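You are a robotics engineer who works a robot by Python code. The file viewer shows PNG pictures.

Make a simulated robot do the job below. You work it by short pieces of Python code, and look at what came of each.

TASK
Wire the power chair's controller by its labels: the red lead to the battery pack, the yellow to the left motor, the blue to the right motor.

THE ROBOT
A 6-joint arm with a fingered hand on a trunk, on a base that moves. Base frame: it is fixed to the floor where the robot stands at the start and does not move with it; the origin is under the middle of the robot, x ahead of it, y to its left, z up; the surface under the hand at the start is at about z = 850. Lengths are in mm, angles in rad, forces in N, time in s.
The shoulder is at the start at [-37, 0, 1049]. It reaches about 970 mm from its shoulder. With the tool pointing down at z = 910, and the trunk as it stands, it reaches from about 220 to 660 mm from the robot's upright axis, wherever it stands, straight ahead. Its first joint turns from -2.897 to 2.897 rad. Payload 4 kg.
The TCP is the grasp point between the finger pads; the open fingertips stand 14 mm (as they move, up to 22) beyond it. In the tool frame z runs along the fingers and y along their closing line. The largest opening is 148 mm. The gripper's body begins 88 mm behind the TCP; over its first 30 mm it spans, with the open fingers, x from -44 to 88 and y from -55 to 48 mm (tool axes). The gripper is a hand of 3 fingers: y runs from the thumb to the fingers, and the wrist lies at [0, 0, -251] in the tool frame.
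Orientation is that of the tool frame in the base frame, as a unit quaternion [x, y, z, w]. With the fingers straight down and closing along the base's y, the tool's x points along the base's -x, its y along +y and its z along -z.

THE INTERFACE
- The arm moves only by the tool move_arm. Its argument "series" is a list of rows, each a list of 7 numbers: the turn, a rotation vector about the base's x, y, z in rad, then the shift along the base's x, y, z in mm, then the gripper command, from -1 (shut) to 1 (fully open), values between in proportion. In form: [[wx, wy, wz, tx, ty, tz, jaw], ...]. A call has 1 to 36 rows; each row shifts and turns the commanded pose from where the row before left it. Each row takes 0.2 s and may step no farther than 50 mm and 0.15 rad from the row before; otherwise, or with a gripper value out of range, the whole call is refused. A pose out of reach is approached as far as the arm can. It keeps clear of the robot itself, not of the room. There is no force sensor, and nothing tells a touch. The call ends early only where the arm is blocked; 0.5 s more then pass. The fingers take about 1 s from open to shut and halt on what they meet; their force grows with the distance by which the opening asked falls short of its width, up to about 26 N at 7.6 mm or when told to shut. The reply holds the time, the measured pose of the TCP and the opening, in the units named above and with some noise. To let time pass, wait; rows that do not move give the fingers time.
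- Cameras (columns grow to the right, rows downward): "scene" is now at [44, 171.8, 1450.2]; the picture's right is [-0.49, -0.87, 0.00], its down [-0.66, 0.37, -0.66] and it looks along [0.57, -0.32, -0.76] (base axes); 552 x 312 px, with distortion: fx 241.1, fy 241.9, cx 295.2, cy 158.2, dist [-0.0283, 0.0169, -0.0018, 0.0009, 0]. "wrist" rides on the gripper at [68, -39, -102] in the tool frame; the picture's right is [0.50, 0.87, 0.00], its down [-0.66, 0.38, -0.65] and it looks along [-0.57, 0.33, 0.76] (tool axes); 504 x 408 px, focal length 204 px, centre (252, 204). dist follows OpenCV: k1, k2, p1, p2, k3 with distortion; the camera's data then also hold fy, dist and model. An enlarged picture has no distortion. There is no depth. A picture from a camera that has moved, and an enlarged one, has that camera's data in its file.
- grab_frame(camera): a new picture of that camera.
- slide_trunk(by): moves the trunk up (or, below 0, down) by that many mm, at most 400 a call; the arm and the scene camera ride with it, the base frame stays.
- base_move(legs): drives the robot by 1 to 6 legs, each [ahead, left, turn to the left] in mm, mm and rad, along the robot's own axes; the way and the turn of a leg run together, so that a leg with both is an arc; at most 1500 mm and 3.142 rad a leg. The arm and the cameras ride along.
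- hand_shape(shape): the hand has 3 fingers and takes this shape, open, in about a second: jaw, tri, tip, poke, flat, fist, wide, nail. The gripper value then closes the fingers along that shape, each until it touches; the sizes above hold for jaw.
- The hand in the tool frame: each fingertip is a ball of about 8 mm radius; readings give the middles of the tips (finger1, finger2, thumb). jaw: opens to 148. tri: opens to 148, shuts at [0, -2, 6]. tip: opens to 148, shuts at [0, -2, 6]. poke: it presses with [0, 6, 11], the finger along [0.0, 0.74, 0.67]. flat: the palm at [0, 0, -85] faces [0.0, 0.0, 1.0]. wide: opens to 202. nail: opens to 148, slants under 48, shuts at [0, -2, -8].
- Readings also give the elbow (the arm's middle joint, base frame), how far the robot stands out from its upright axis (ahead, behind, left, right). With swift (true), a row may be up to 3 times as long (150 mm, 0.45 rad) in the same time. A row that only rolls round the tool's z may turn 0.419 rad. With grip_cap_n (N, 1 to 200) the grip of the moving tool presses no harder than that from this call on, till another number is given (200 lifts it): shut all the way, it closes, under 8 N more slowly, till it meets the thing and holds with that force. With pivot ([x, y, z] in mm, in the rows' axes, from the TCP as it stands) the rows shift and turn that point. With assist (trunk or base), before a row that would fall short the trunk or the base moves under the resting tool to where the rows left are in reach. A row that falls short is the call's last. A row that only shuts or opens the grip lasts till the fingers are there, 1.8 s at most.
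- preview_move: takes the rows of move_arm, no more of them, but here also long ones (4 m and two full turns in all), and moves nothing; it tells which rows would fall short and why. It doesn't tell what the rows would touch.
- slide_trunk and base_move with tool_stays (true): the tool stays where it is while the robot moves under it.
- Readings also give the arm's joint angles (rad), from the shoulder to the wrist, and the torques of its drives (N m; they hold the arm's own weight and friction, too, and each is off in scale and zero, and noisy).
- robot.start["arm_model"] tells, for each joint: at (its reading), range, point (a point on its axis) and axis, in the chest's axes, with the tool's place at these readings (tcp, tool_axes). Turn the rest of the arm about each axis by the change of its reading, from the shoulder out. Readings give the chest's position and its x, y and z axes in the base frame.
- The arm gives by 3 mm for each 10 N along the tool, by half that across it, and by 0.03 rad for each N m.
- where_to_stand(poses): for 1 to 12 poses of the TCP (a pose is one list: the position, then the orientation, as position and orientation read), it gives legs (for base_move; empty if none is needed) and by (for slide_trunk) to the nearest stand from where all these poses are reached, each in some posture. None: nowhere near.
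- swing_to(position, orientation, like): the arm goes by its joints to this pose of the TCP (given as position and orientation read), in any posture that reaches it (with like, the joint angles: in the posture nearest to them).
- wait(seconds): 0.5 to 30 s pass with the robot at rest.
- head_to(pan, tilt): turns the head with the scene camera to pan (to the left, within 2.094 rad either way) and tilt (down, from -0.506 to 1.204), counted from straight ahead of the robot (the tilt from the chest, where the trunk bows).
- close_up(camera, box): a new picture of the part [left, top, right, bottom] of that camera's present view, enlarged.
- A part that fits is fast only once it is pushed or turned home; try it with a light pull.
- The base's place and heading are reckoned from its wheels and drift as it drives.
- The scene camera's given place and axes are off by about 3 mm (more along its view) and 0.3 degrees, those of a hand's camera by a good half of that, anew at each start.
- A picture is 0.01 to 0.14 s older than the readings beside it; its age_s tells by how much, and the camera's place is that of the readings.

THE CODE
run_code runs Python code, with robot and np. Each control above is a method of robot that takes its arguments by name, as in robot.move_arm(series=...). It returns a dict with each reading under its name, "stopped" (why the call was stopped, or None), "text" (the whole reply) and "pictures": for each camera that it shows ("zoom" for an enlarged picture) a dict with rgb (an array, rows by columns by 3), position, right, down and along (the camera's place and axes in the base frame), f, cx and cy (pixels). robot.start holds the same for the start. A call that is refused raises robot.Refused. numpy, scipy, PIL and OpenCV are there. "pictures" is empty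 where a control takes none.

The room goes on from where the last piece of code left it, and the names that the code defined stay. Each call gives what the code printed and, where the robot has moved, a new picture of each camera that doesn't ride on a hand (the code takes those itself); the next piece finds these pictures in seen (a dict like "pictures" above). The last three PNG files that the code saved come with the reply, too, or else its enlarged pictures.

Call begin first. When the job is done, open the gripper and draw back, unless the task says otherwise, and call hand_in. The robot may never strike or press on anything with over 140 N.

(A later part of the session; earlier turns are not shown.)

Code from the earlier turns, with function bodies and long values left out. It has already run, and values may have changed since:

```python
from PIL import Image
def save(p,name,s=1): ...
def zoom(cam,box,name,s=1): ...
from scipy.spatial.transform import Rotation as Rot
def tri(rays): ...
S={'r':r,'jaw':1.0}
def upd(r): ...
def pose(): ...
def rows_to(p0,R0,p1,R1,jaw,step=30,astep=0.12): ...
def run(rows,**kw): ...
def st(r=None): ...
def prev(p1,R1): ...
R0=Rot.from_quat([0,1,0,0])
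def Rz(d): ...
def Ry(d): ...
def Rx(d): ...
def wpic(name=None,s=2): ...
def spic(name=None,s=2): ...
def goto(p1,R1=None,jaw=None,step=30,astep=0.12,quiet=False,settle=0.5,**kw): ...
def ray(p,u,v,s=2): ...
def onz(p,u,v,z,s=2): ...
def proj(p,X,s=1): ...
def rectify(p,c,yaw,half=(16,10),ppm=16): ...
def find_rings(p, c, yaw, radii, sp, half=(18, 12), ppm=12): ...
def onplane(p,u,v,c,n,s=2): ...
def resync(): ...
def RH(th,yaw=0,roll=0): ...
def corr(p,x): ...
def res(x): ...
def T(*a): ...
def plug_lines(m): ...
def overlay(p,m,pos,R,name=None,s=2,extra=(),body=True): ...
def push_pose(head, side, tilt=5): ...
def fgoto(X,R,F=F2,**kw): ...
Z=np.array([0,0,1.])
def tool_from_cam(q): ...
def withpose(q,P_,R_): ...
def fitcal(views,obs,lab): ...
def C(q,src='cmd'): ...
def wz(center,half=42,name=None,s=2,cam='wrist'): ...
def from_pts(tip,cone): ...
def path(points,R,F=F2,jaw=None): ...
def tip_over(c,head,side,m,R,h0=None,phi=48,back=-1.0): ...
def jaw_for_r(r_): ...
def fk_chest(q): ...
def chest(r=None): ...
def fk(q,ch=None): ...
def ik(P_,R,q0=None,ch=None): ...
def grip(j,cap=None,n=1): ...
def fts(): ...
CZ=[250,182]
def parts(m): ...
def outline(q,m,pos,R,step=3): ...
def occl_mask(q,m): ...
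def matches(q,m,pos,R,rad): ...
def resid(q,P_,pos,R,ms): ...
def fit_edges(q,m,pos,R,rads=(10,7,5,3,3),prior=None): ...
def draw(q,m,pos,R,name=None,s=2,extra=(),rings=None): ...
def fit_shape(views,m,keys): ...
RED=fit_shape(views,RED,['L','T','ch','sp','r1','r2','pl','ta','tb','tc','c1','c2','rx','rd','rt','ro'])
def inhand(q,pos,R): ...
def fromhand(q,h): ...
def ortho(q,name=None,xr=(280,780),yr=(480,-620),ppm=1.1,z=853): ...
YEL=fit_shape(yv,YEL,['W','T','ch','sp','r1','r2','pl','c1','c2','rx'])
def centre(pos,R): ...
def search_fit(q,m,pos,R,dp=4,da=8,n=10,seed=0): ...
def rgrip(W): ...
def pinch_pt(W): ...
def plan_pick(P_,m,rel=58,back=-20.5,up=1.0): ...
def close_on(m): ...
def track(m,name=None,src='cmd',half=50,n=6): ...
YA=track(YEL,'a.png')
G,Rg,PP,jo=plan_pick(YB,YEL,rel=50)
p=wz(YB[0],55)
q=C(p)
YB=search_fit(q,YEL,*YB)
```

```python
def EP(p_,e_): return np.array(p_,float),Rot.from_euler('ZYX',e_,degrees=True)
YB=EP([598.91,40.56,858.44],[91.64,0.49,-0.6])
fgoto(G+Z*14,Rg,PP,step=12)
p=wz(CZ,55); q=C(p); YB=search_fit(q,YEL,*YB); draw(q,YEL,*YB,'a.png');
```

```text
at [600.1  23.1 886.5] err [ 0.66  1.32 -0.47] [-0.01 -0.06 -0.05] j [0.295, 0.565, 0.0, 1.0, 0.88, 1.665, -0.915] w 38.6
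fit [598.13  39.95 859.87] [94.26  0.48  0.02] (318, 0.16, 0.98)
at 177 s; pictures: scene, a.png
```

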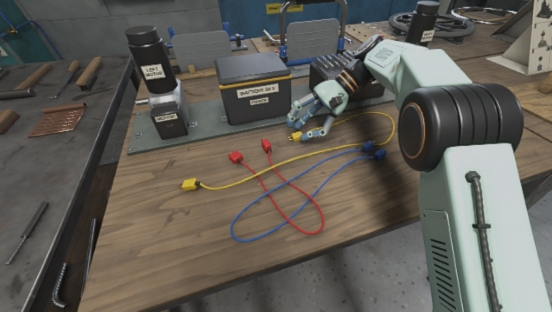

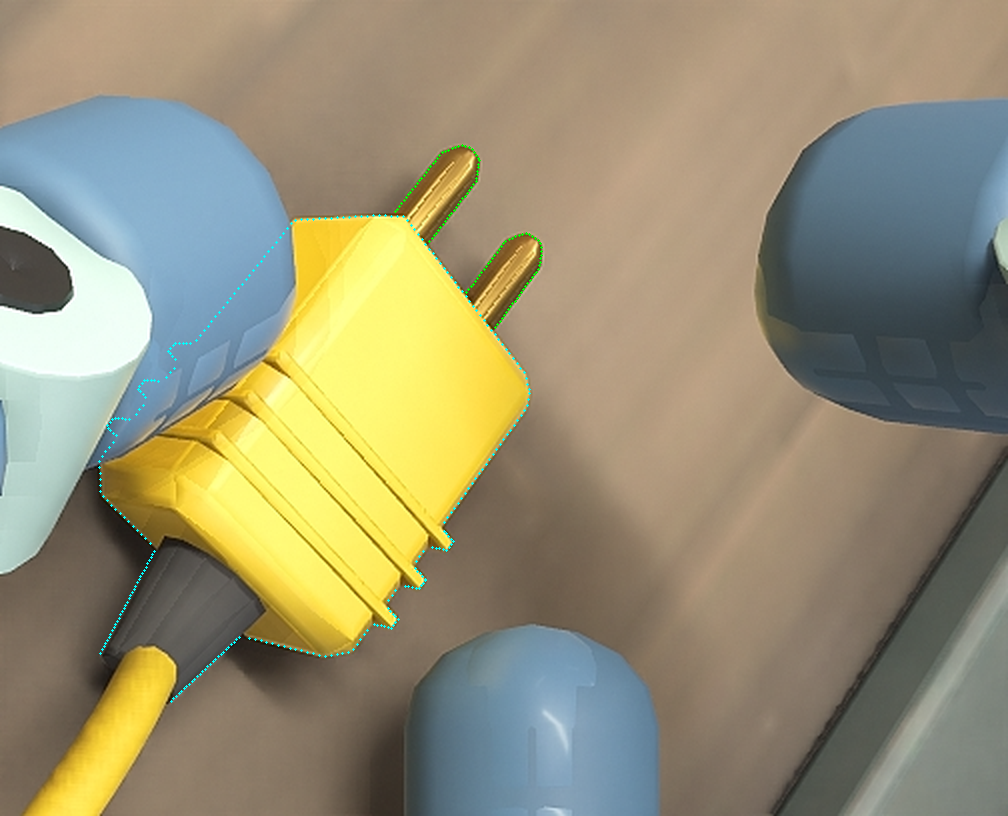

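```python
G,Rg,PP,jo=plan_pick(YB,YEL,rel=50.5); G[2]=862
fgoto(G,Rg,PP,step=3)
close_on(YEL)
q=C(wz(CZ,50)); S['hh']=inhand(q,*YB)
track(YEL)
goto(S['cp']+Z*60,step=6)
track(YEL,'a.png')
fgoto([595,-130,940],RH(45,65),PP,step=15); wpic('b.png')
fgoto([590,-260,940],RH(45,30),PP,step=15); wpic('c.png')
upd(robot.head_to(pan=-0.5,tilt=0.75));
```

```text
at [599.3  22.4 873.1] err [-0.24  1.28  0.62] [-0.03 -0.1   0.01] j [0.291, 0.604, 0.0, 0.97, 0.874, 1.689, -0.948] w 38.4
w 24.5 r [14.59 21.39 20.4 ] z [3.1 5.7 5.1] [601.2, 22.7, 871.9]
w 21.8 r [ 5.38 19.01 17.9 ] z [0.1 4.9 5. ] [601.2, 22.7, 871.9]
fit [597.64  40.96 862.26] [96.79 -1.63 -3.06] (279, 0.22, 0.92)
  pinch in plug [-21.64  -0.5    1.07] r [ 5.38 19.01 17.9 ]
at [599.4  23.3 931. ] err [-0.14  2.18 -1.48] [ 0.04 -0.11 -0.1 ] j [0.298, 0.59, 0.0, 0.829, 0.895, 1.792, -0.831] w 20.5
fit [598.58  40.75 920.39] [93.74 -0.76  2.09] (289, 0.32, 0.93)
  pinch in plug [-21.84   0.28   1.93] r [ 2.15 18.25 17.9 ]
at [ 597.4 -126.6  950. ] err [ 1.33  1.12 -0.3 ] [ 0.22 -0.32  0.19] j [0.565, 0.45, 0.0, 1.026, 0.913, 1.585, -0.7] w 21.4
at [ 593.3 -257.8  950.9] err [1.12 0.94 0.6 ] [ 0.01 -0.03  0.01] j [0.747, 0.351, 0.0, 1.234, 0.972, 1.237, -0.463] w 21.4
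at 192 s; pictures: scene, a.png, b.png, c.png
```

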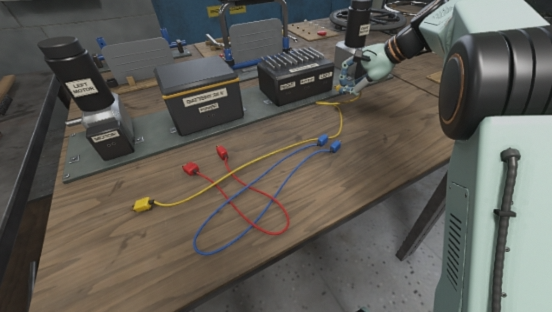

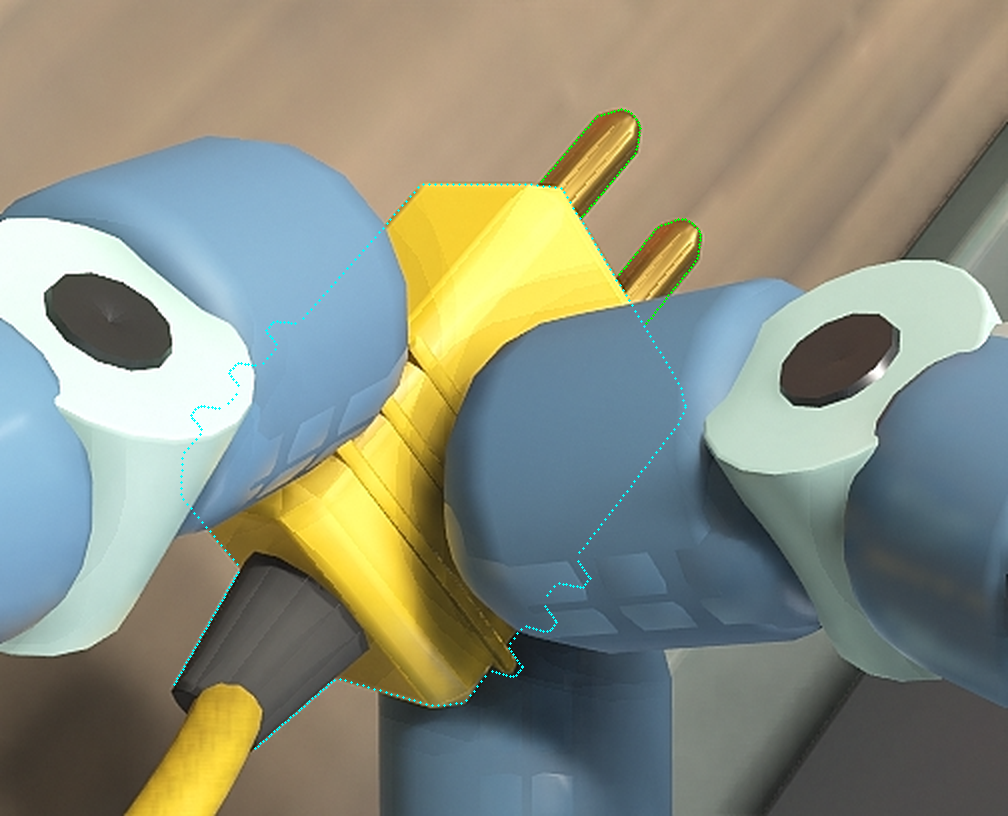

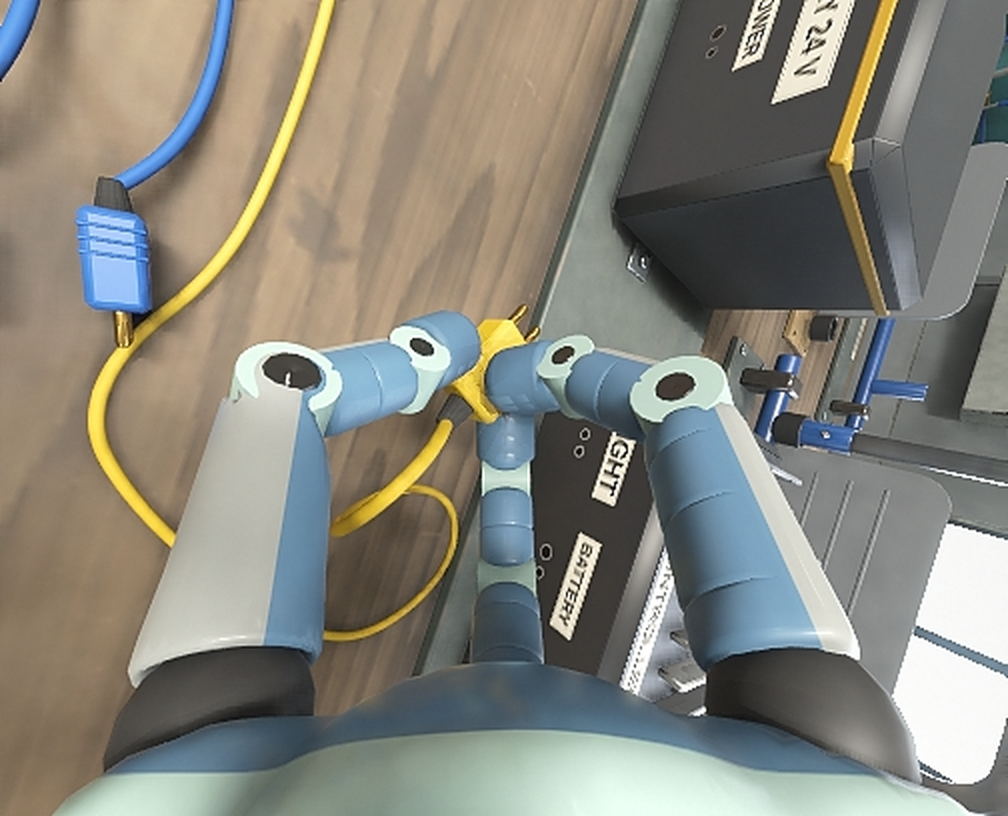

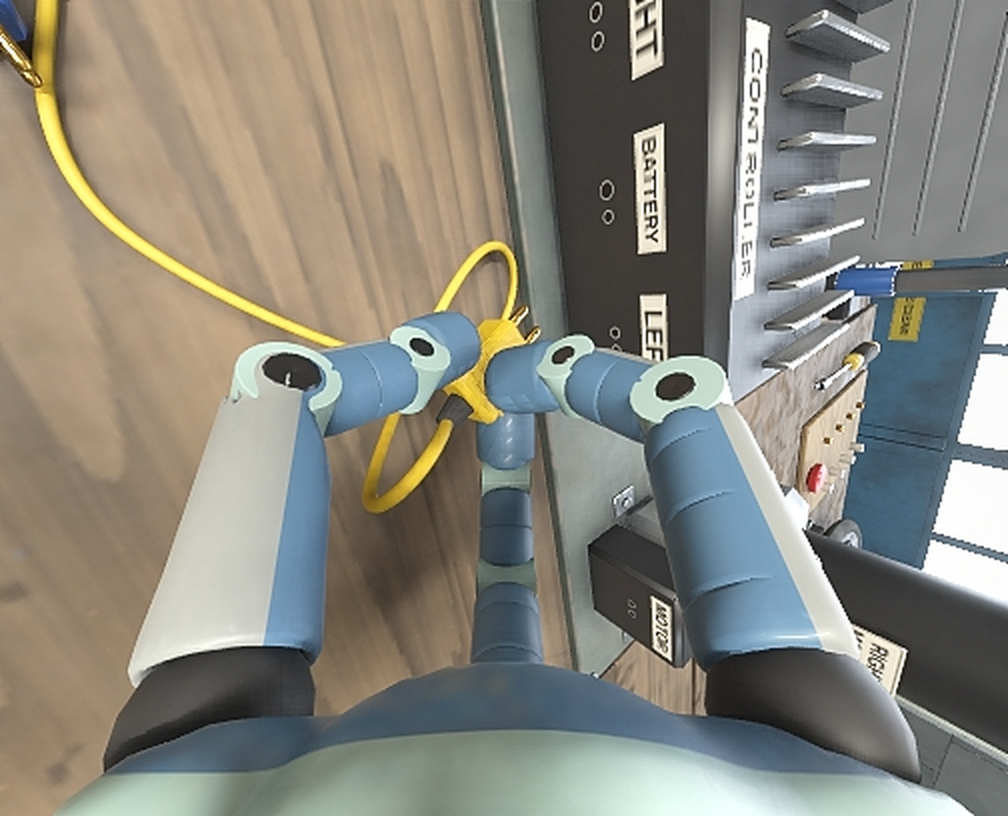

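```python
fgoto([560,-330,1020],RH(45,10),PP,step=15)
upd(robot.head_to(pan=-0.6,tilt=0.7))
wz([300,110],110,'a.png',cam='scene')
fgoto([520,-430,1010],RH(45,-15),PP,step=15)
wz([300,110],110,'b.png',cam='scene'); wpic('c.png');
```

```text
at [ 564.  -328.  1030.1] err [ 1.52  1.56 -0.2 ] [-0.03  0.1   0.12] j [0.867, 0.269, 0.0, 1.161, 0.901, 1.187, -0.136] w 20.2
at [ 524.5 -430.4 1020.1] err [ 2.07  0.25 -0.2 ] [-0.05 -0.14  0.31] j [0.956, 0.251, 0.0, 1.243, 0.799, 0.944, 0.133] w 20.1
at 198 s; pictures: scene, a.png, b.png, c.png
```

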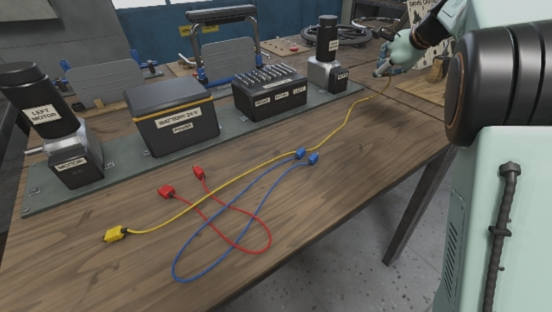

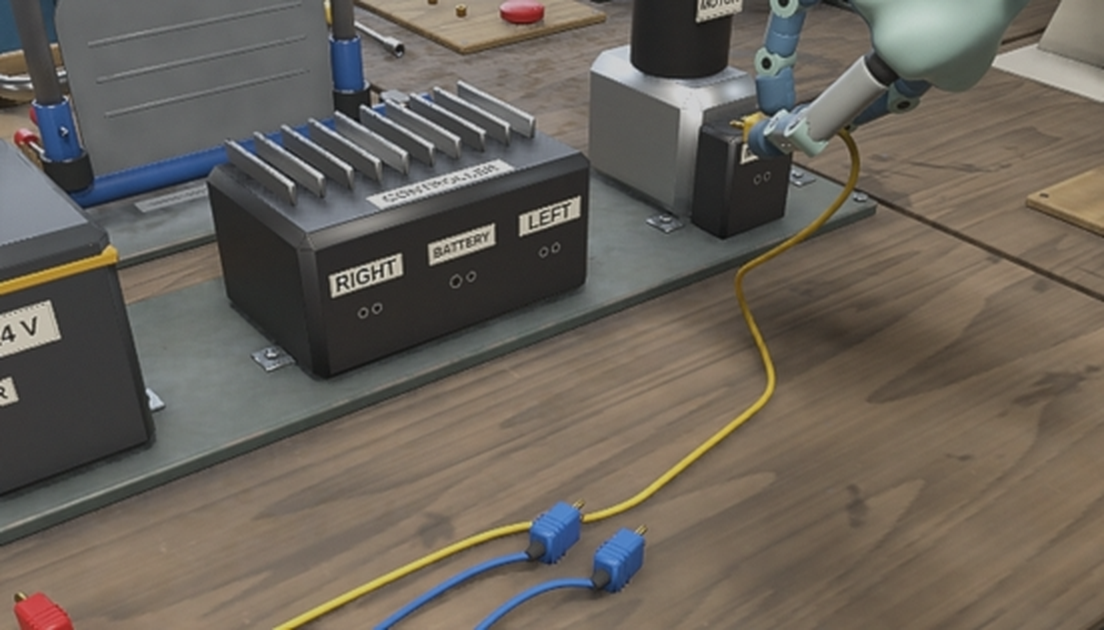

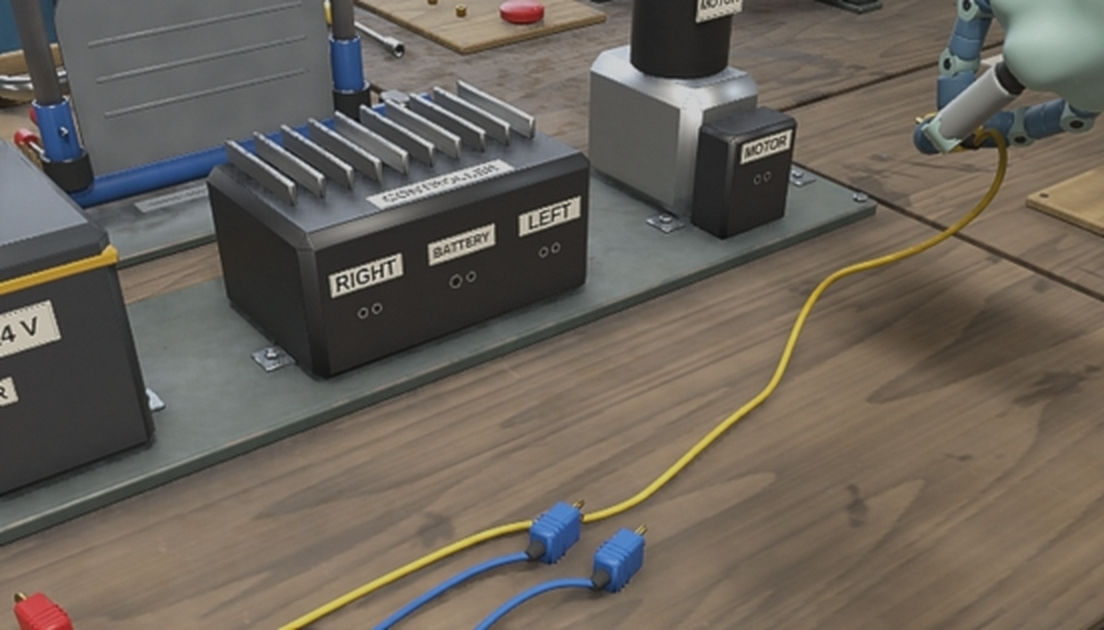

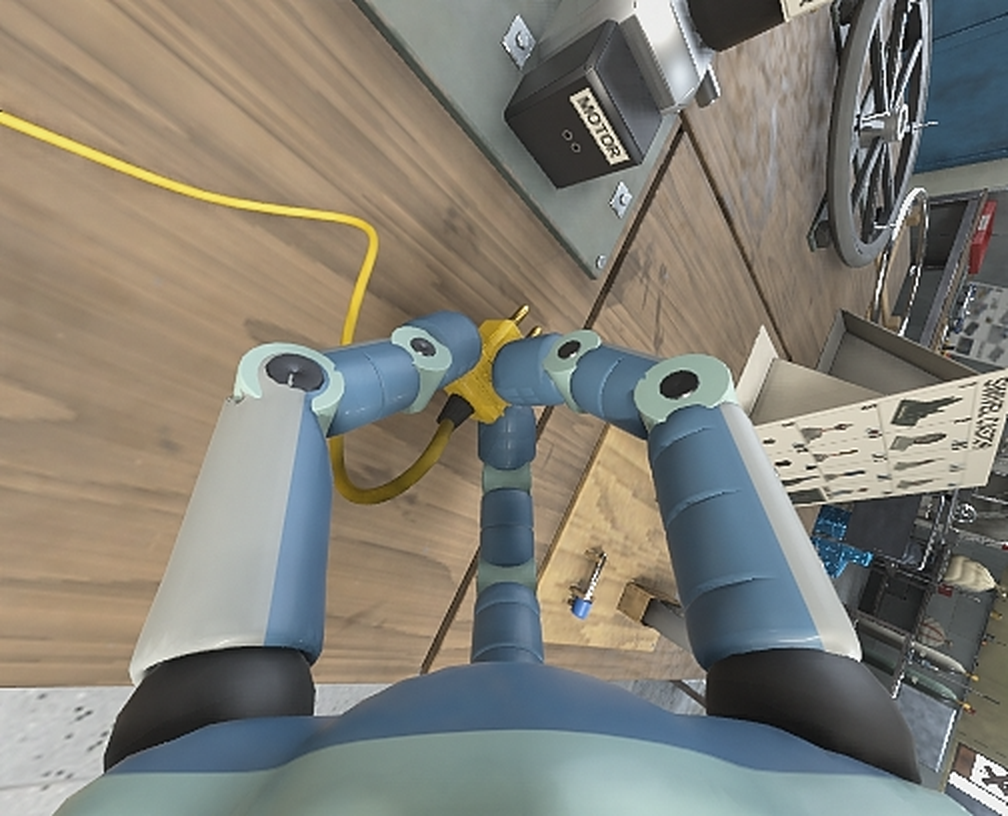

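```python
fgoto([490,-500,930],RH(48,-50),PP,step=12)
track(YEL,'a.png')
fgoto([490,-510,880],RH(50,-55),PP,step=8)
pos,R=track(YEL)
wz([330,110],110,'b.png',cam='scene'); wpic('c.png');
```

```text
at [ 493.5 -500.5  940.5] err [2.23 1.02 0.08] [-0.35  0.03  0.08] j [0.85, 0.248, 0.0, 1.484, 0.237, 0.412, 0.988] w 20.1
fit [ 503.28 -517.42  927.57] [-49.86   0.88   0.88] (271, 0.31, 0.85)
  pinch in plug [-21.4    0.26   1.39] r [ 4.89 19.88 18.2 ]
at [ 494.1 -510.6  892. ] err [3.17 0.72 1.52] [-0.06 -0.02  0.02] j [0.81, 0.298, 0.0, 1.56, -0.037, 0.255, 1.325] w 20.1
fit [ 501.73 -528.24  878.06] [-54.96   0.38   1.39] (265, 0.39, 0.86)
  pinch in plug [-21.21   0.11   1.11] r [ 4.89 19.88 18.2 ]
at 203 s; pictures: scene, a.png, b.png, c.png
```

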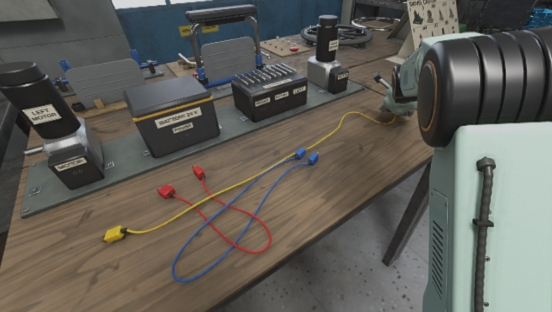

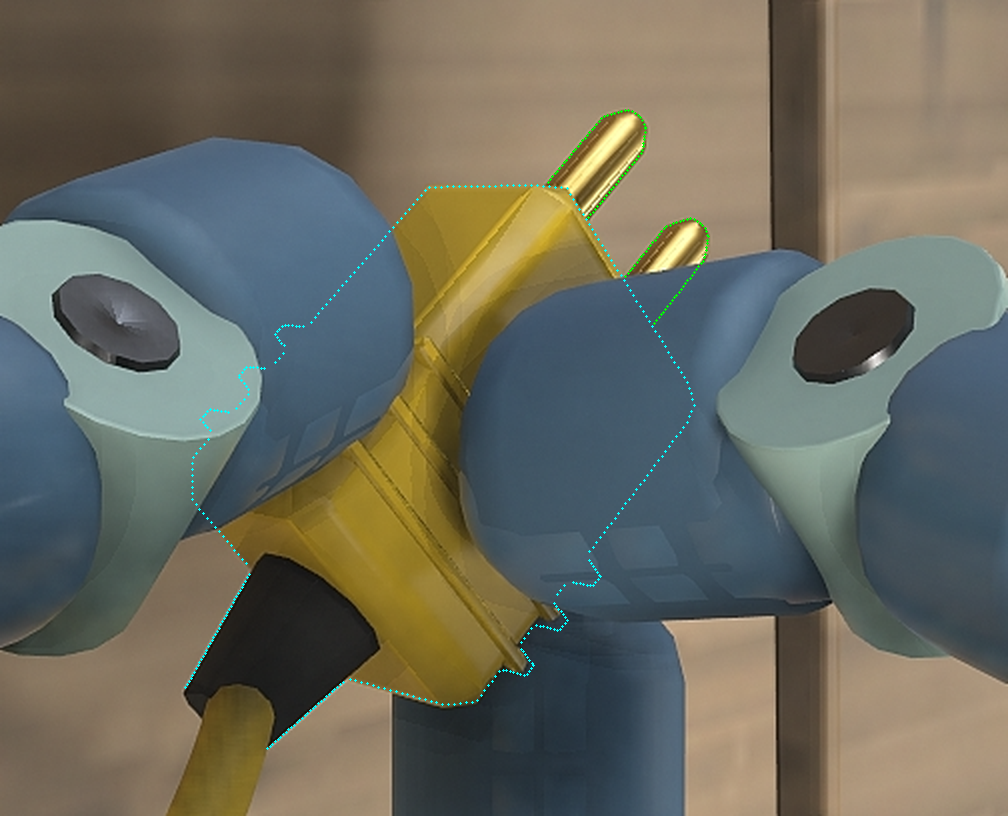

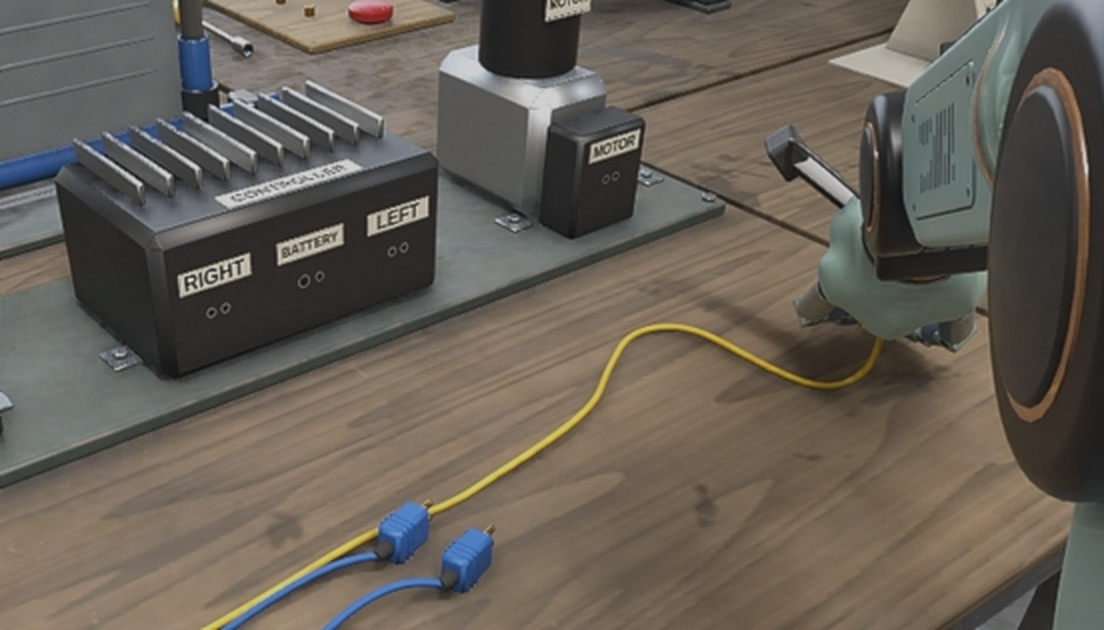

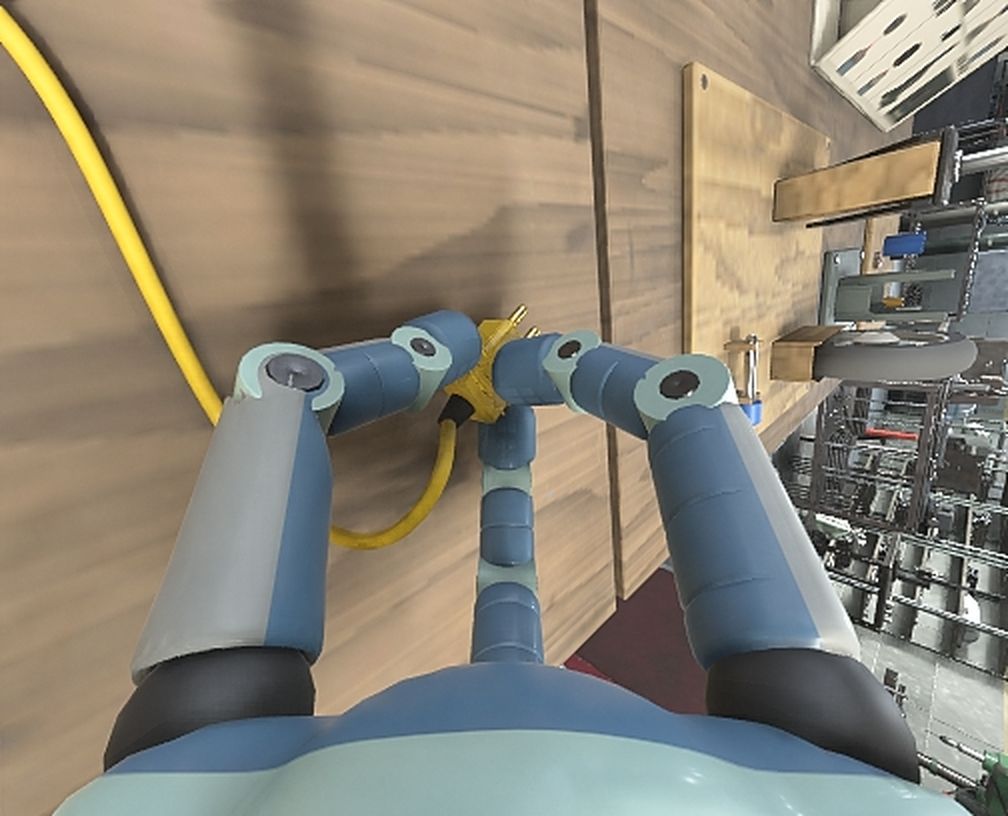

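```python
goto(S['cp']+[0,0,-17.5],step=4)
grip(jo)
YB=track(YEL,'a.png')
goto(S['cp']+Z*110,step=12)
goto([520,-150,1020],Ry(-15)*Rz(-130)*R0,jaw=1)
R2=EP([592,120.5,864.3],[10.9,0,90]); c2,h2_=centre(*R2)
Rp=push_pose(h2_,1,5); pts=tip_over(c2,h2_,1,RED,Rp,phi=78)
fgoto(pts[0]+Z*130,Rp); fgoto(pts[0]+Z*45,Rp,step=20)
upd(robot.head_to(pan=-0.2,tilt=0.75))
p=wz(c2+Z*13,60); q=C(p); R2=search_fit(q,RED,*R2); draw(q,RED,*R2,'b.png'); wpic('c.png');
```

```text
at [ 493.4 -511.4  874.1] err [ 2.47 -0.08  1.12] [-0.06 -0.02  0.02] j [0.805, 0.314, 0.0, 1.587, -0.068, 0.213, 1.358] w 20.1
w 38.6 r [26.47 28.42 26.7 ] z [6.1 6.1 6.2] [493.4, -511.5, 874.2]
fit [ 498.91 -528.38  862.1 ] [-53.16   3.95  26.89] (388, 0.21, 0.91)
  pinch in plug [-22.2    0.57  -5.97] r [26.47 28.42 26.7 ]
at [ 492.4 -510.3  983.9] err [1.47 1.02 0.92] [0.07 0.06 0.02] j [0.845, 0.237, 0.0, 1.386, 0.044, 0.49, 1.234] w 38.6
at [ 520.6 -149.9 1018.2] err [ 0.6  0.1 -1.8] [ 0.01 -0.07  0.29] j [0.4, 0.077, 0.0, 1.203, 0.195, 1.391, 0.305] w 147.8
at [ 564.4  178.5 1010.1] err [-0.23  0.5  -1.82] [ 0.39 -0.28  0.25] j [-0.323, 0.63, 0.0, 0.237, 0.016, 2.025, 0.648] w 147.8
at [565.2 177.2 927.2] err [ 0.57 -0.8   0.28] [ 0.19 -0.    0.27] j [-0.309, 0.421, 0.0, 0.894, 0.016, 1.581, 0.628] w 147.8
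fit [592.08 120.16 863.75] [10.92  0.05 89.46] (295, 0.19, 0.99)
at 220 s; pictures: scene, a.png, b.png, c.png
```

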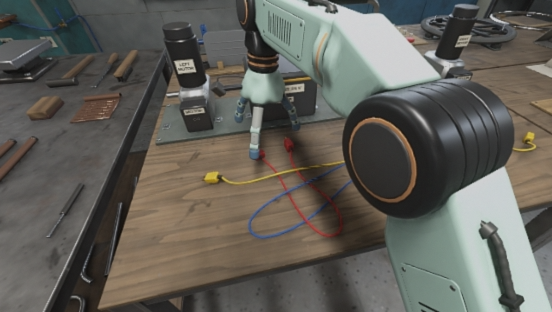

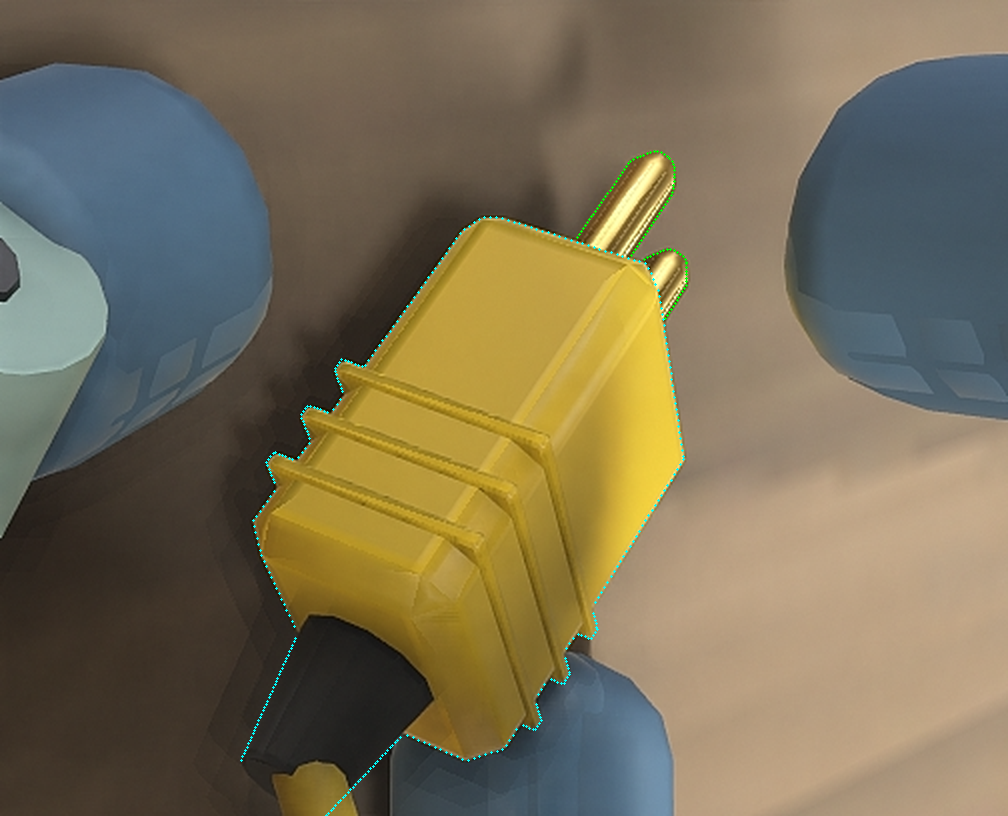

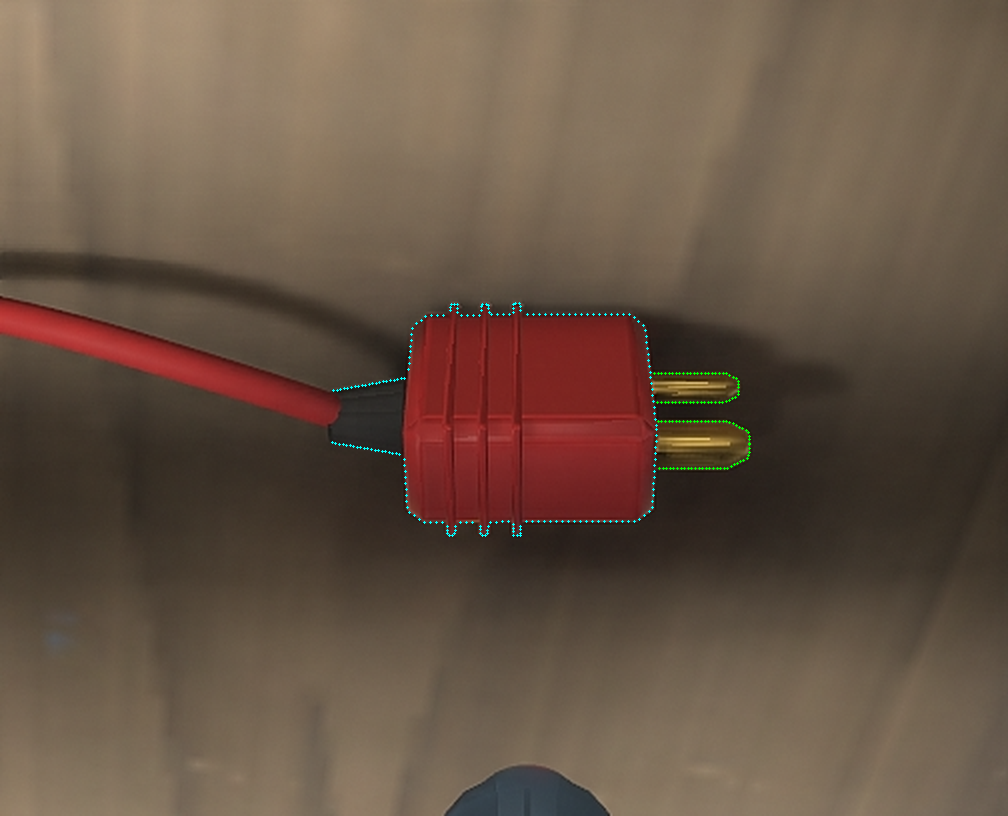

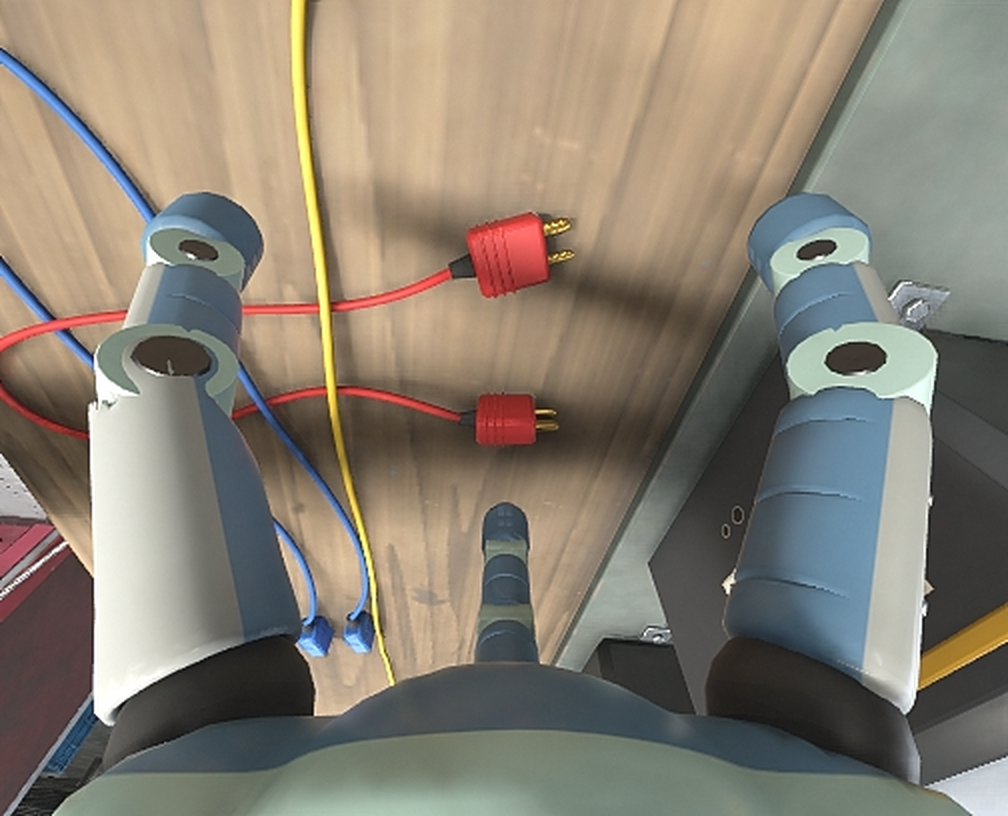

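```python
c2,h2_=centre(*R2); pts=tip_over(c2,h2_,1,RED,Rp,phi=84)
fgoto(pts[0],Rp,step=6)
path(pts[1:9],Rp); wz(c2+Z*11,60,'a.png')
path(pts[9:],Rp); wz(c2+Z*11+[0,15,0],60,'b.png')
goto(S['cp']+Z*20,step=3); p=wz(c2+Z*11+[0,15,0],60); wpic('c.png');
```

```text
at [564.9 178.6 881.5] err [ 0.18  0.94 -0.42] [ 0.19 -0.    0.27] j [-0.304, 0.41, 0.0, 1.04, 0.017, 1.445, 0.62] w 147.8
at [556.6 227.  911.3] err [1.08 1.66 0.31] [0.28 0.06 0.2 ] j [-0.398, 0.443, 0.0, 0.913, -0.005, 1.539, 0.716] w 147.8
at 229 s; pictures: scene, a.png, b.png, c.png
```

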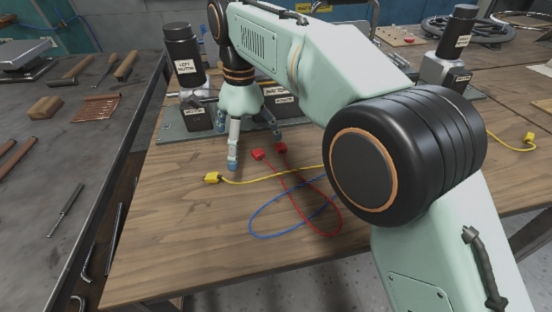

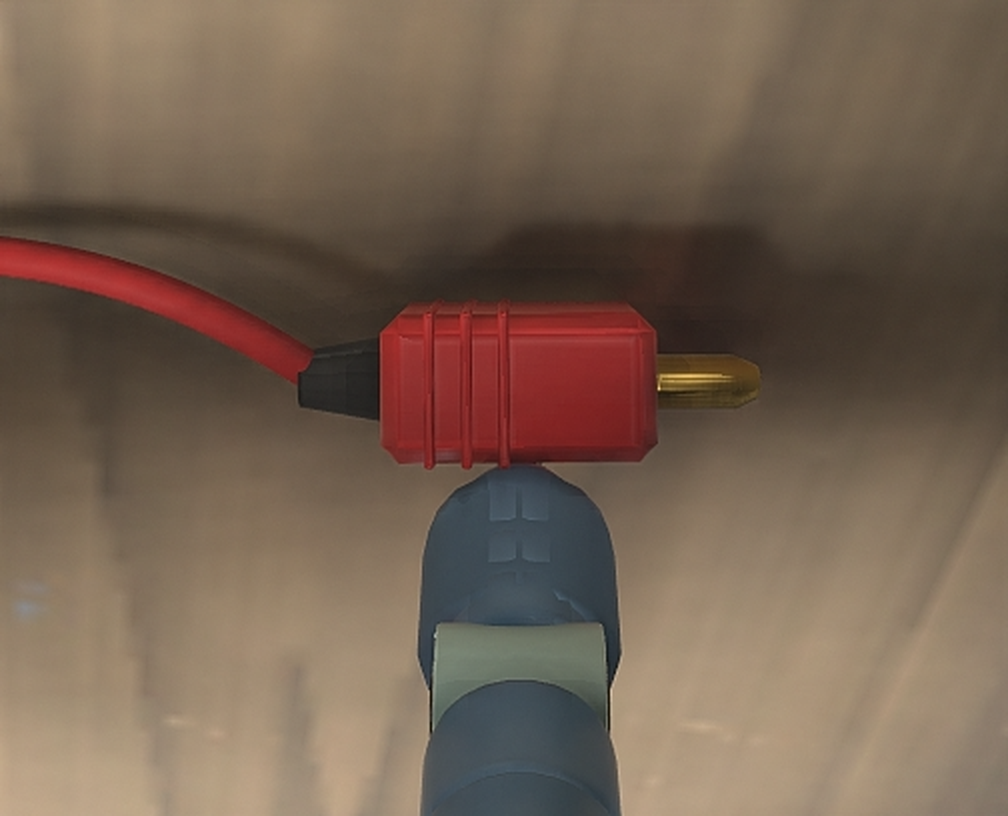

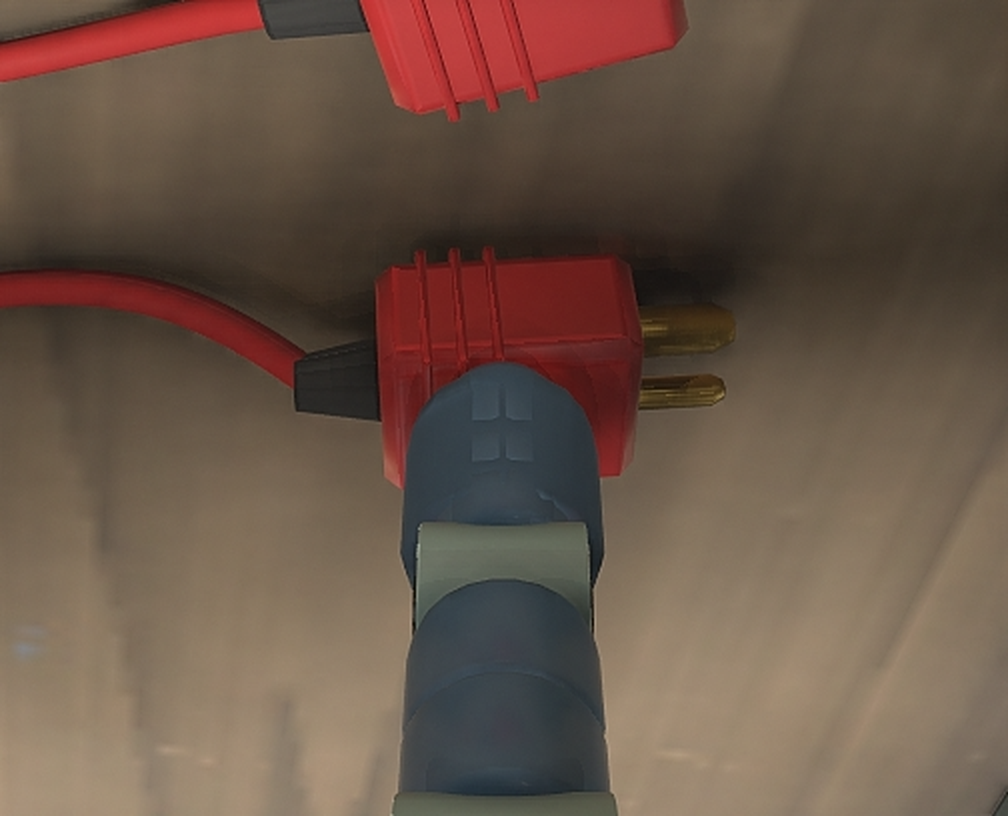

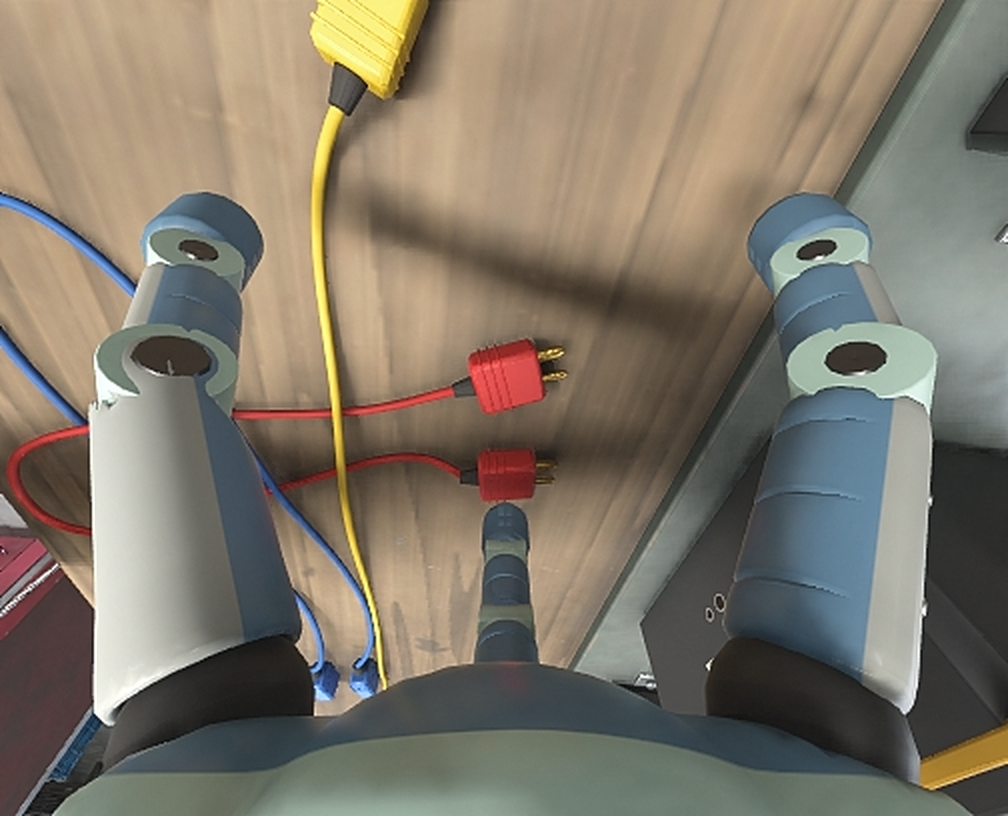

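```python
q=C(p); R2=search_fit(q,RED,np.array([587,141,859.]),Rz(12))
goto(S['cp']+Z*90,step=20)
SOCK={'batt':dict(c=np.array([692.5,106.7,904.5]),rad=(3.8,2.8),sp=12),
 'cB':dict(c=np.array([704.5,-214.,904.5]),rad=(3.8,2.8),sp=12),
 'cR':dict(c=np.array([702.2,-150.,904.5]),rad=(2.8,2.8),sp=10),
 'cL':dict(c=np.array([706.7,-278.,904.5]),rad=(2.8,2.8),sp=10)}
YAW=2.0
SV={k:[] for k in SOCK}
def see_sock(k,half=42):
    s=SOCK[k]; q=C(wz(s['c'],half)); o=find_rings(q,s['c'],YAW,s['rad'],s['sp'],half=(24,16))
    print(k,np.round(o[1],2),round(o[2],2)); 
    if o[2]>0.6: SV.setdefault(k,[]).append((q,o[0]))
    return o[3]
ims=[]
for P_,R_ in [([560,-130,1010],Ry(-30)*Rz(-110)*R0),([600,-200,970],RH(52,2)),([600,-260,970],Ry(-35)*Rz(-30)*R0)]:
    goto(P_,R_); ims.append(np.hstack([see_sock(k) for k in ('cR','cB','cL')]))
Image.fromarray(np.vstack(ims)).resize((1200,800)).save('a.png')
def solve_sock(k):
    hs=[tri([ray(q,o[i][0],o[i][1],1) for q,o in SV[k]]) for i in (0,1)]
    c=(hs[0][0]+hs[1][0])/2; d=hs[0][0]-hs[1][0]; print(k,c,'sp',np.linalg.norm(d).round(2),'yaw',np.degrees(np.arctan2(-d[0],d[1])).round(2),'dz',d[2].round(2),np.round(hs[0][1],2)); SOCK[k]['c']=c
for k in ('cR','cB','cL'):
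    if len(SV[k])>1: solve_sock(k)
```

```text
fit [588.58 139.51 859.42] [10.57  4.56  4.15] (306, 0.18, 0.99)
at [556.8 224.9 999.6] err [ 1.28 -0.44 -1.39] [ 0.34 -0.03  0.2 ] j [-0.415, 0.66, 0.0, 0.227, -0.01, 2.009, 0.726] w 147.8
at [ 562.  -129.8 1011.3] err [2.  0.2 1.3] [0.15 0.16 0.32] j [0.363, -0.007, 0.0, 1.412, 0.3, 1.025, -0.08] w 147.8
cR [2.86 2.67] 0.6
cB [3.89 2.87] 0.8
cL [2.87 2.86] 0.83
at [ 600.8 -198.9  971.3] err [0.8 1.1 1.3] [ 0.1  -0.03  0.36] j [0.548, 0.031, 0.0, 1.682, 1.042, 0.621, -0.175] w 147.8
cR [2.87 2.79] 0.59
cB [3.88 2.86] 0.8
cL [2.86 2.86] 0.84
at [ 601.8 -258.8  969.8] err [ 1.8  1.2 -0.2] [-0.2  -0.01 -0.09] j [0.597, 0.216, 0.0, 1.272, 0.539, 0.963, -1.798] w 147.8
cR [2.87 2.81] 0.6
cB [3.88 2.87] 0.8
cL [2.88 2.87] 0.82
cB [ 702.62 -203.52  904.79] sp 12.05 yaw 1.83 dz 0.04 [0.5  0.93 0.44]
cL [ 704.99 -273.78  904.42] sp 10.07 yaw 2.03 dz 0.07 [0.48 0.78 0.31]
at 241 s; pictures: scene, a.png
```

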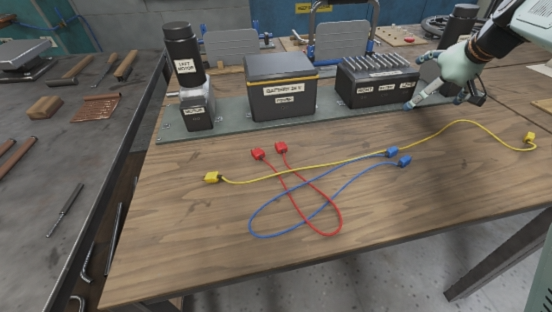

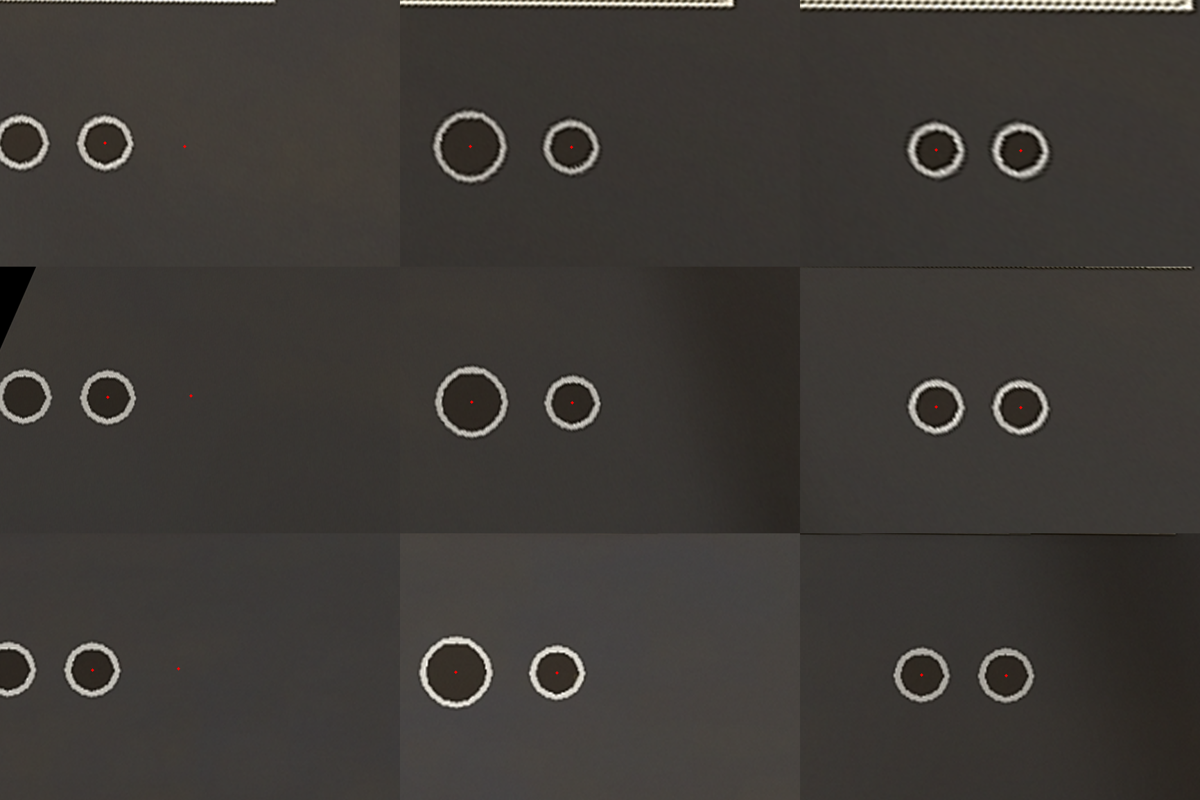

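```python
YAW=1.9; SOCK['cR']['c']=np.array([700.3,-133.5,904.8]); SV['cR']=[]
G,Rg,PP,jo=plan_pick(R2,RED,rel=58); print(G)
goto([560,-100,1010],Ry(-35)*Rz(-100)*R0,jaw=jo)
fgoto(G+Z*90,Rg,PP)
fgoto(G+Z*14,Rg,PP,step=6)
p=wz(CZ,55); q=C(p); R2=search_fit(q,RED,*R2); draw(q,RED,*R2,'a.png'); wpic('b.png');
```

```text
[568.58 135.7  862.5 ]
at [ 562.6  -98.9 1010.6] err [2.6 1.1 0.6] [0.1 0.1 0.5] j [0.297, -0.082, 0.0, 1.539, 0.302, 0.876, -0.227] w 42.7
at [572.3 136.9 962.4] err [ 2.08  0.89 -1.58] [ 0.15 -0.13  0.54] j [-0.302, -0.147, 0.0, 1.927, -0.578, 0.225, 1.613] w 42.5
at [572.  137.3 888.4] err [1.78 1.29 0.42] [ 0.07 -0.03  0.63] j [-0.286, -0.063, 0.0, 2.056, -1.792, 0.11, 2.834] w 42.5
fit [587.96 139.64 859.67] [10.7   4.76  4.98] (299, 0.18, 0.98)
at 250 s; pictures: scene, a.png, b.png
```

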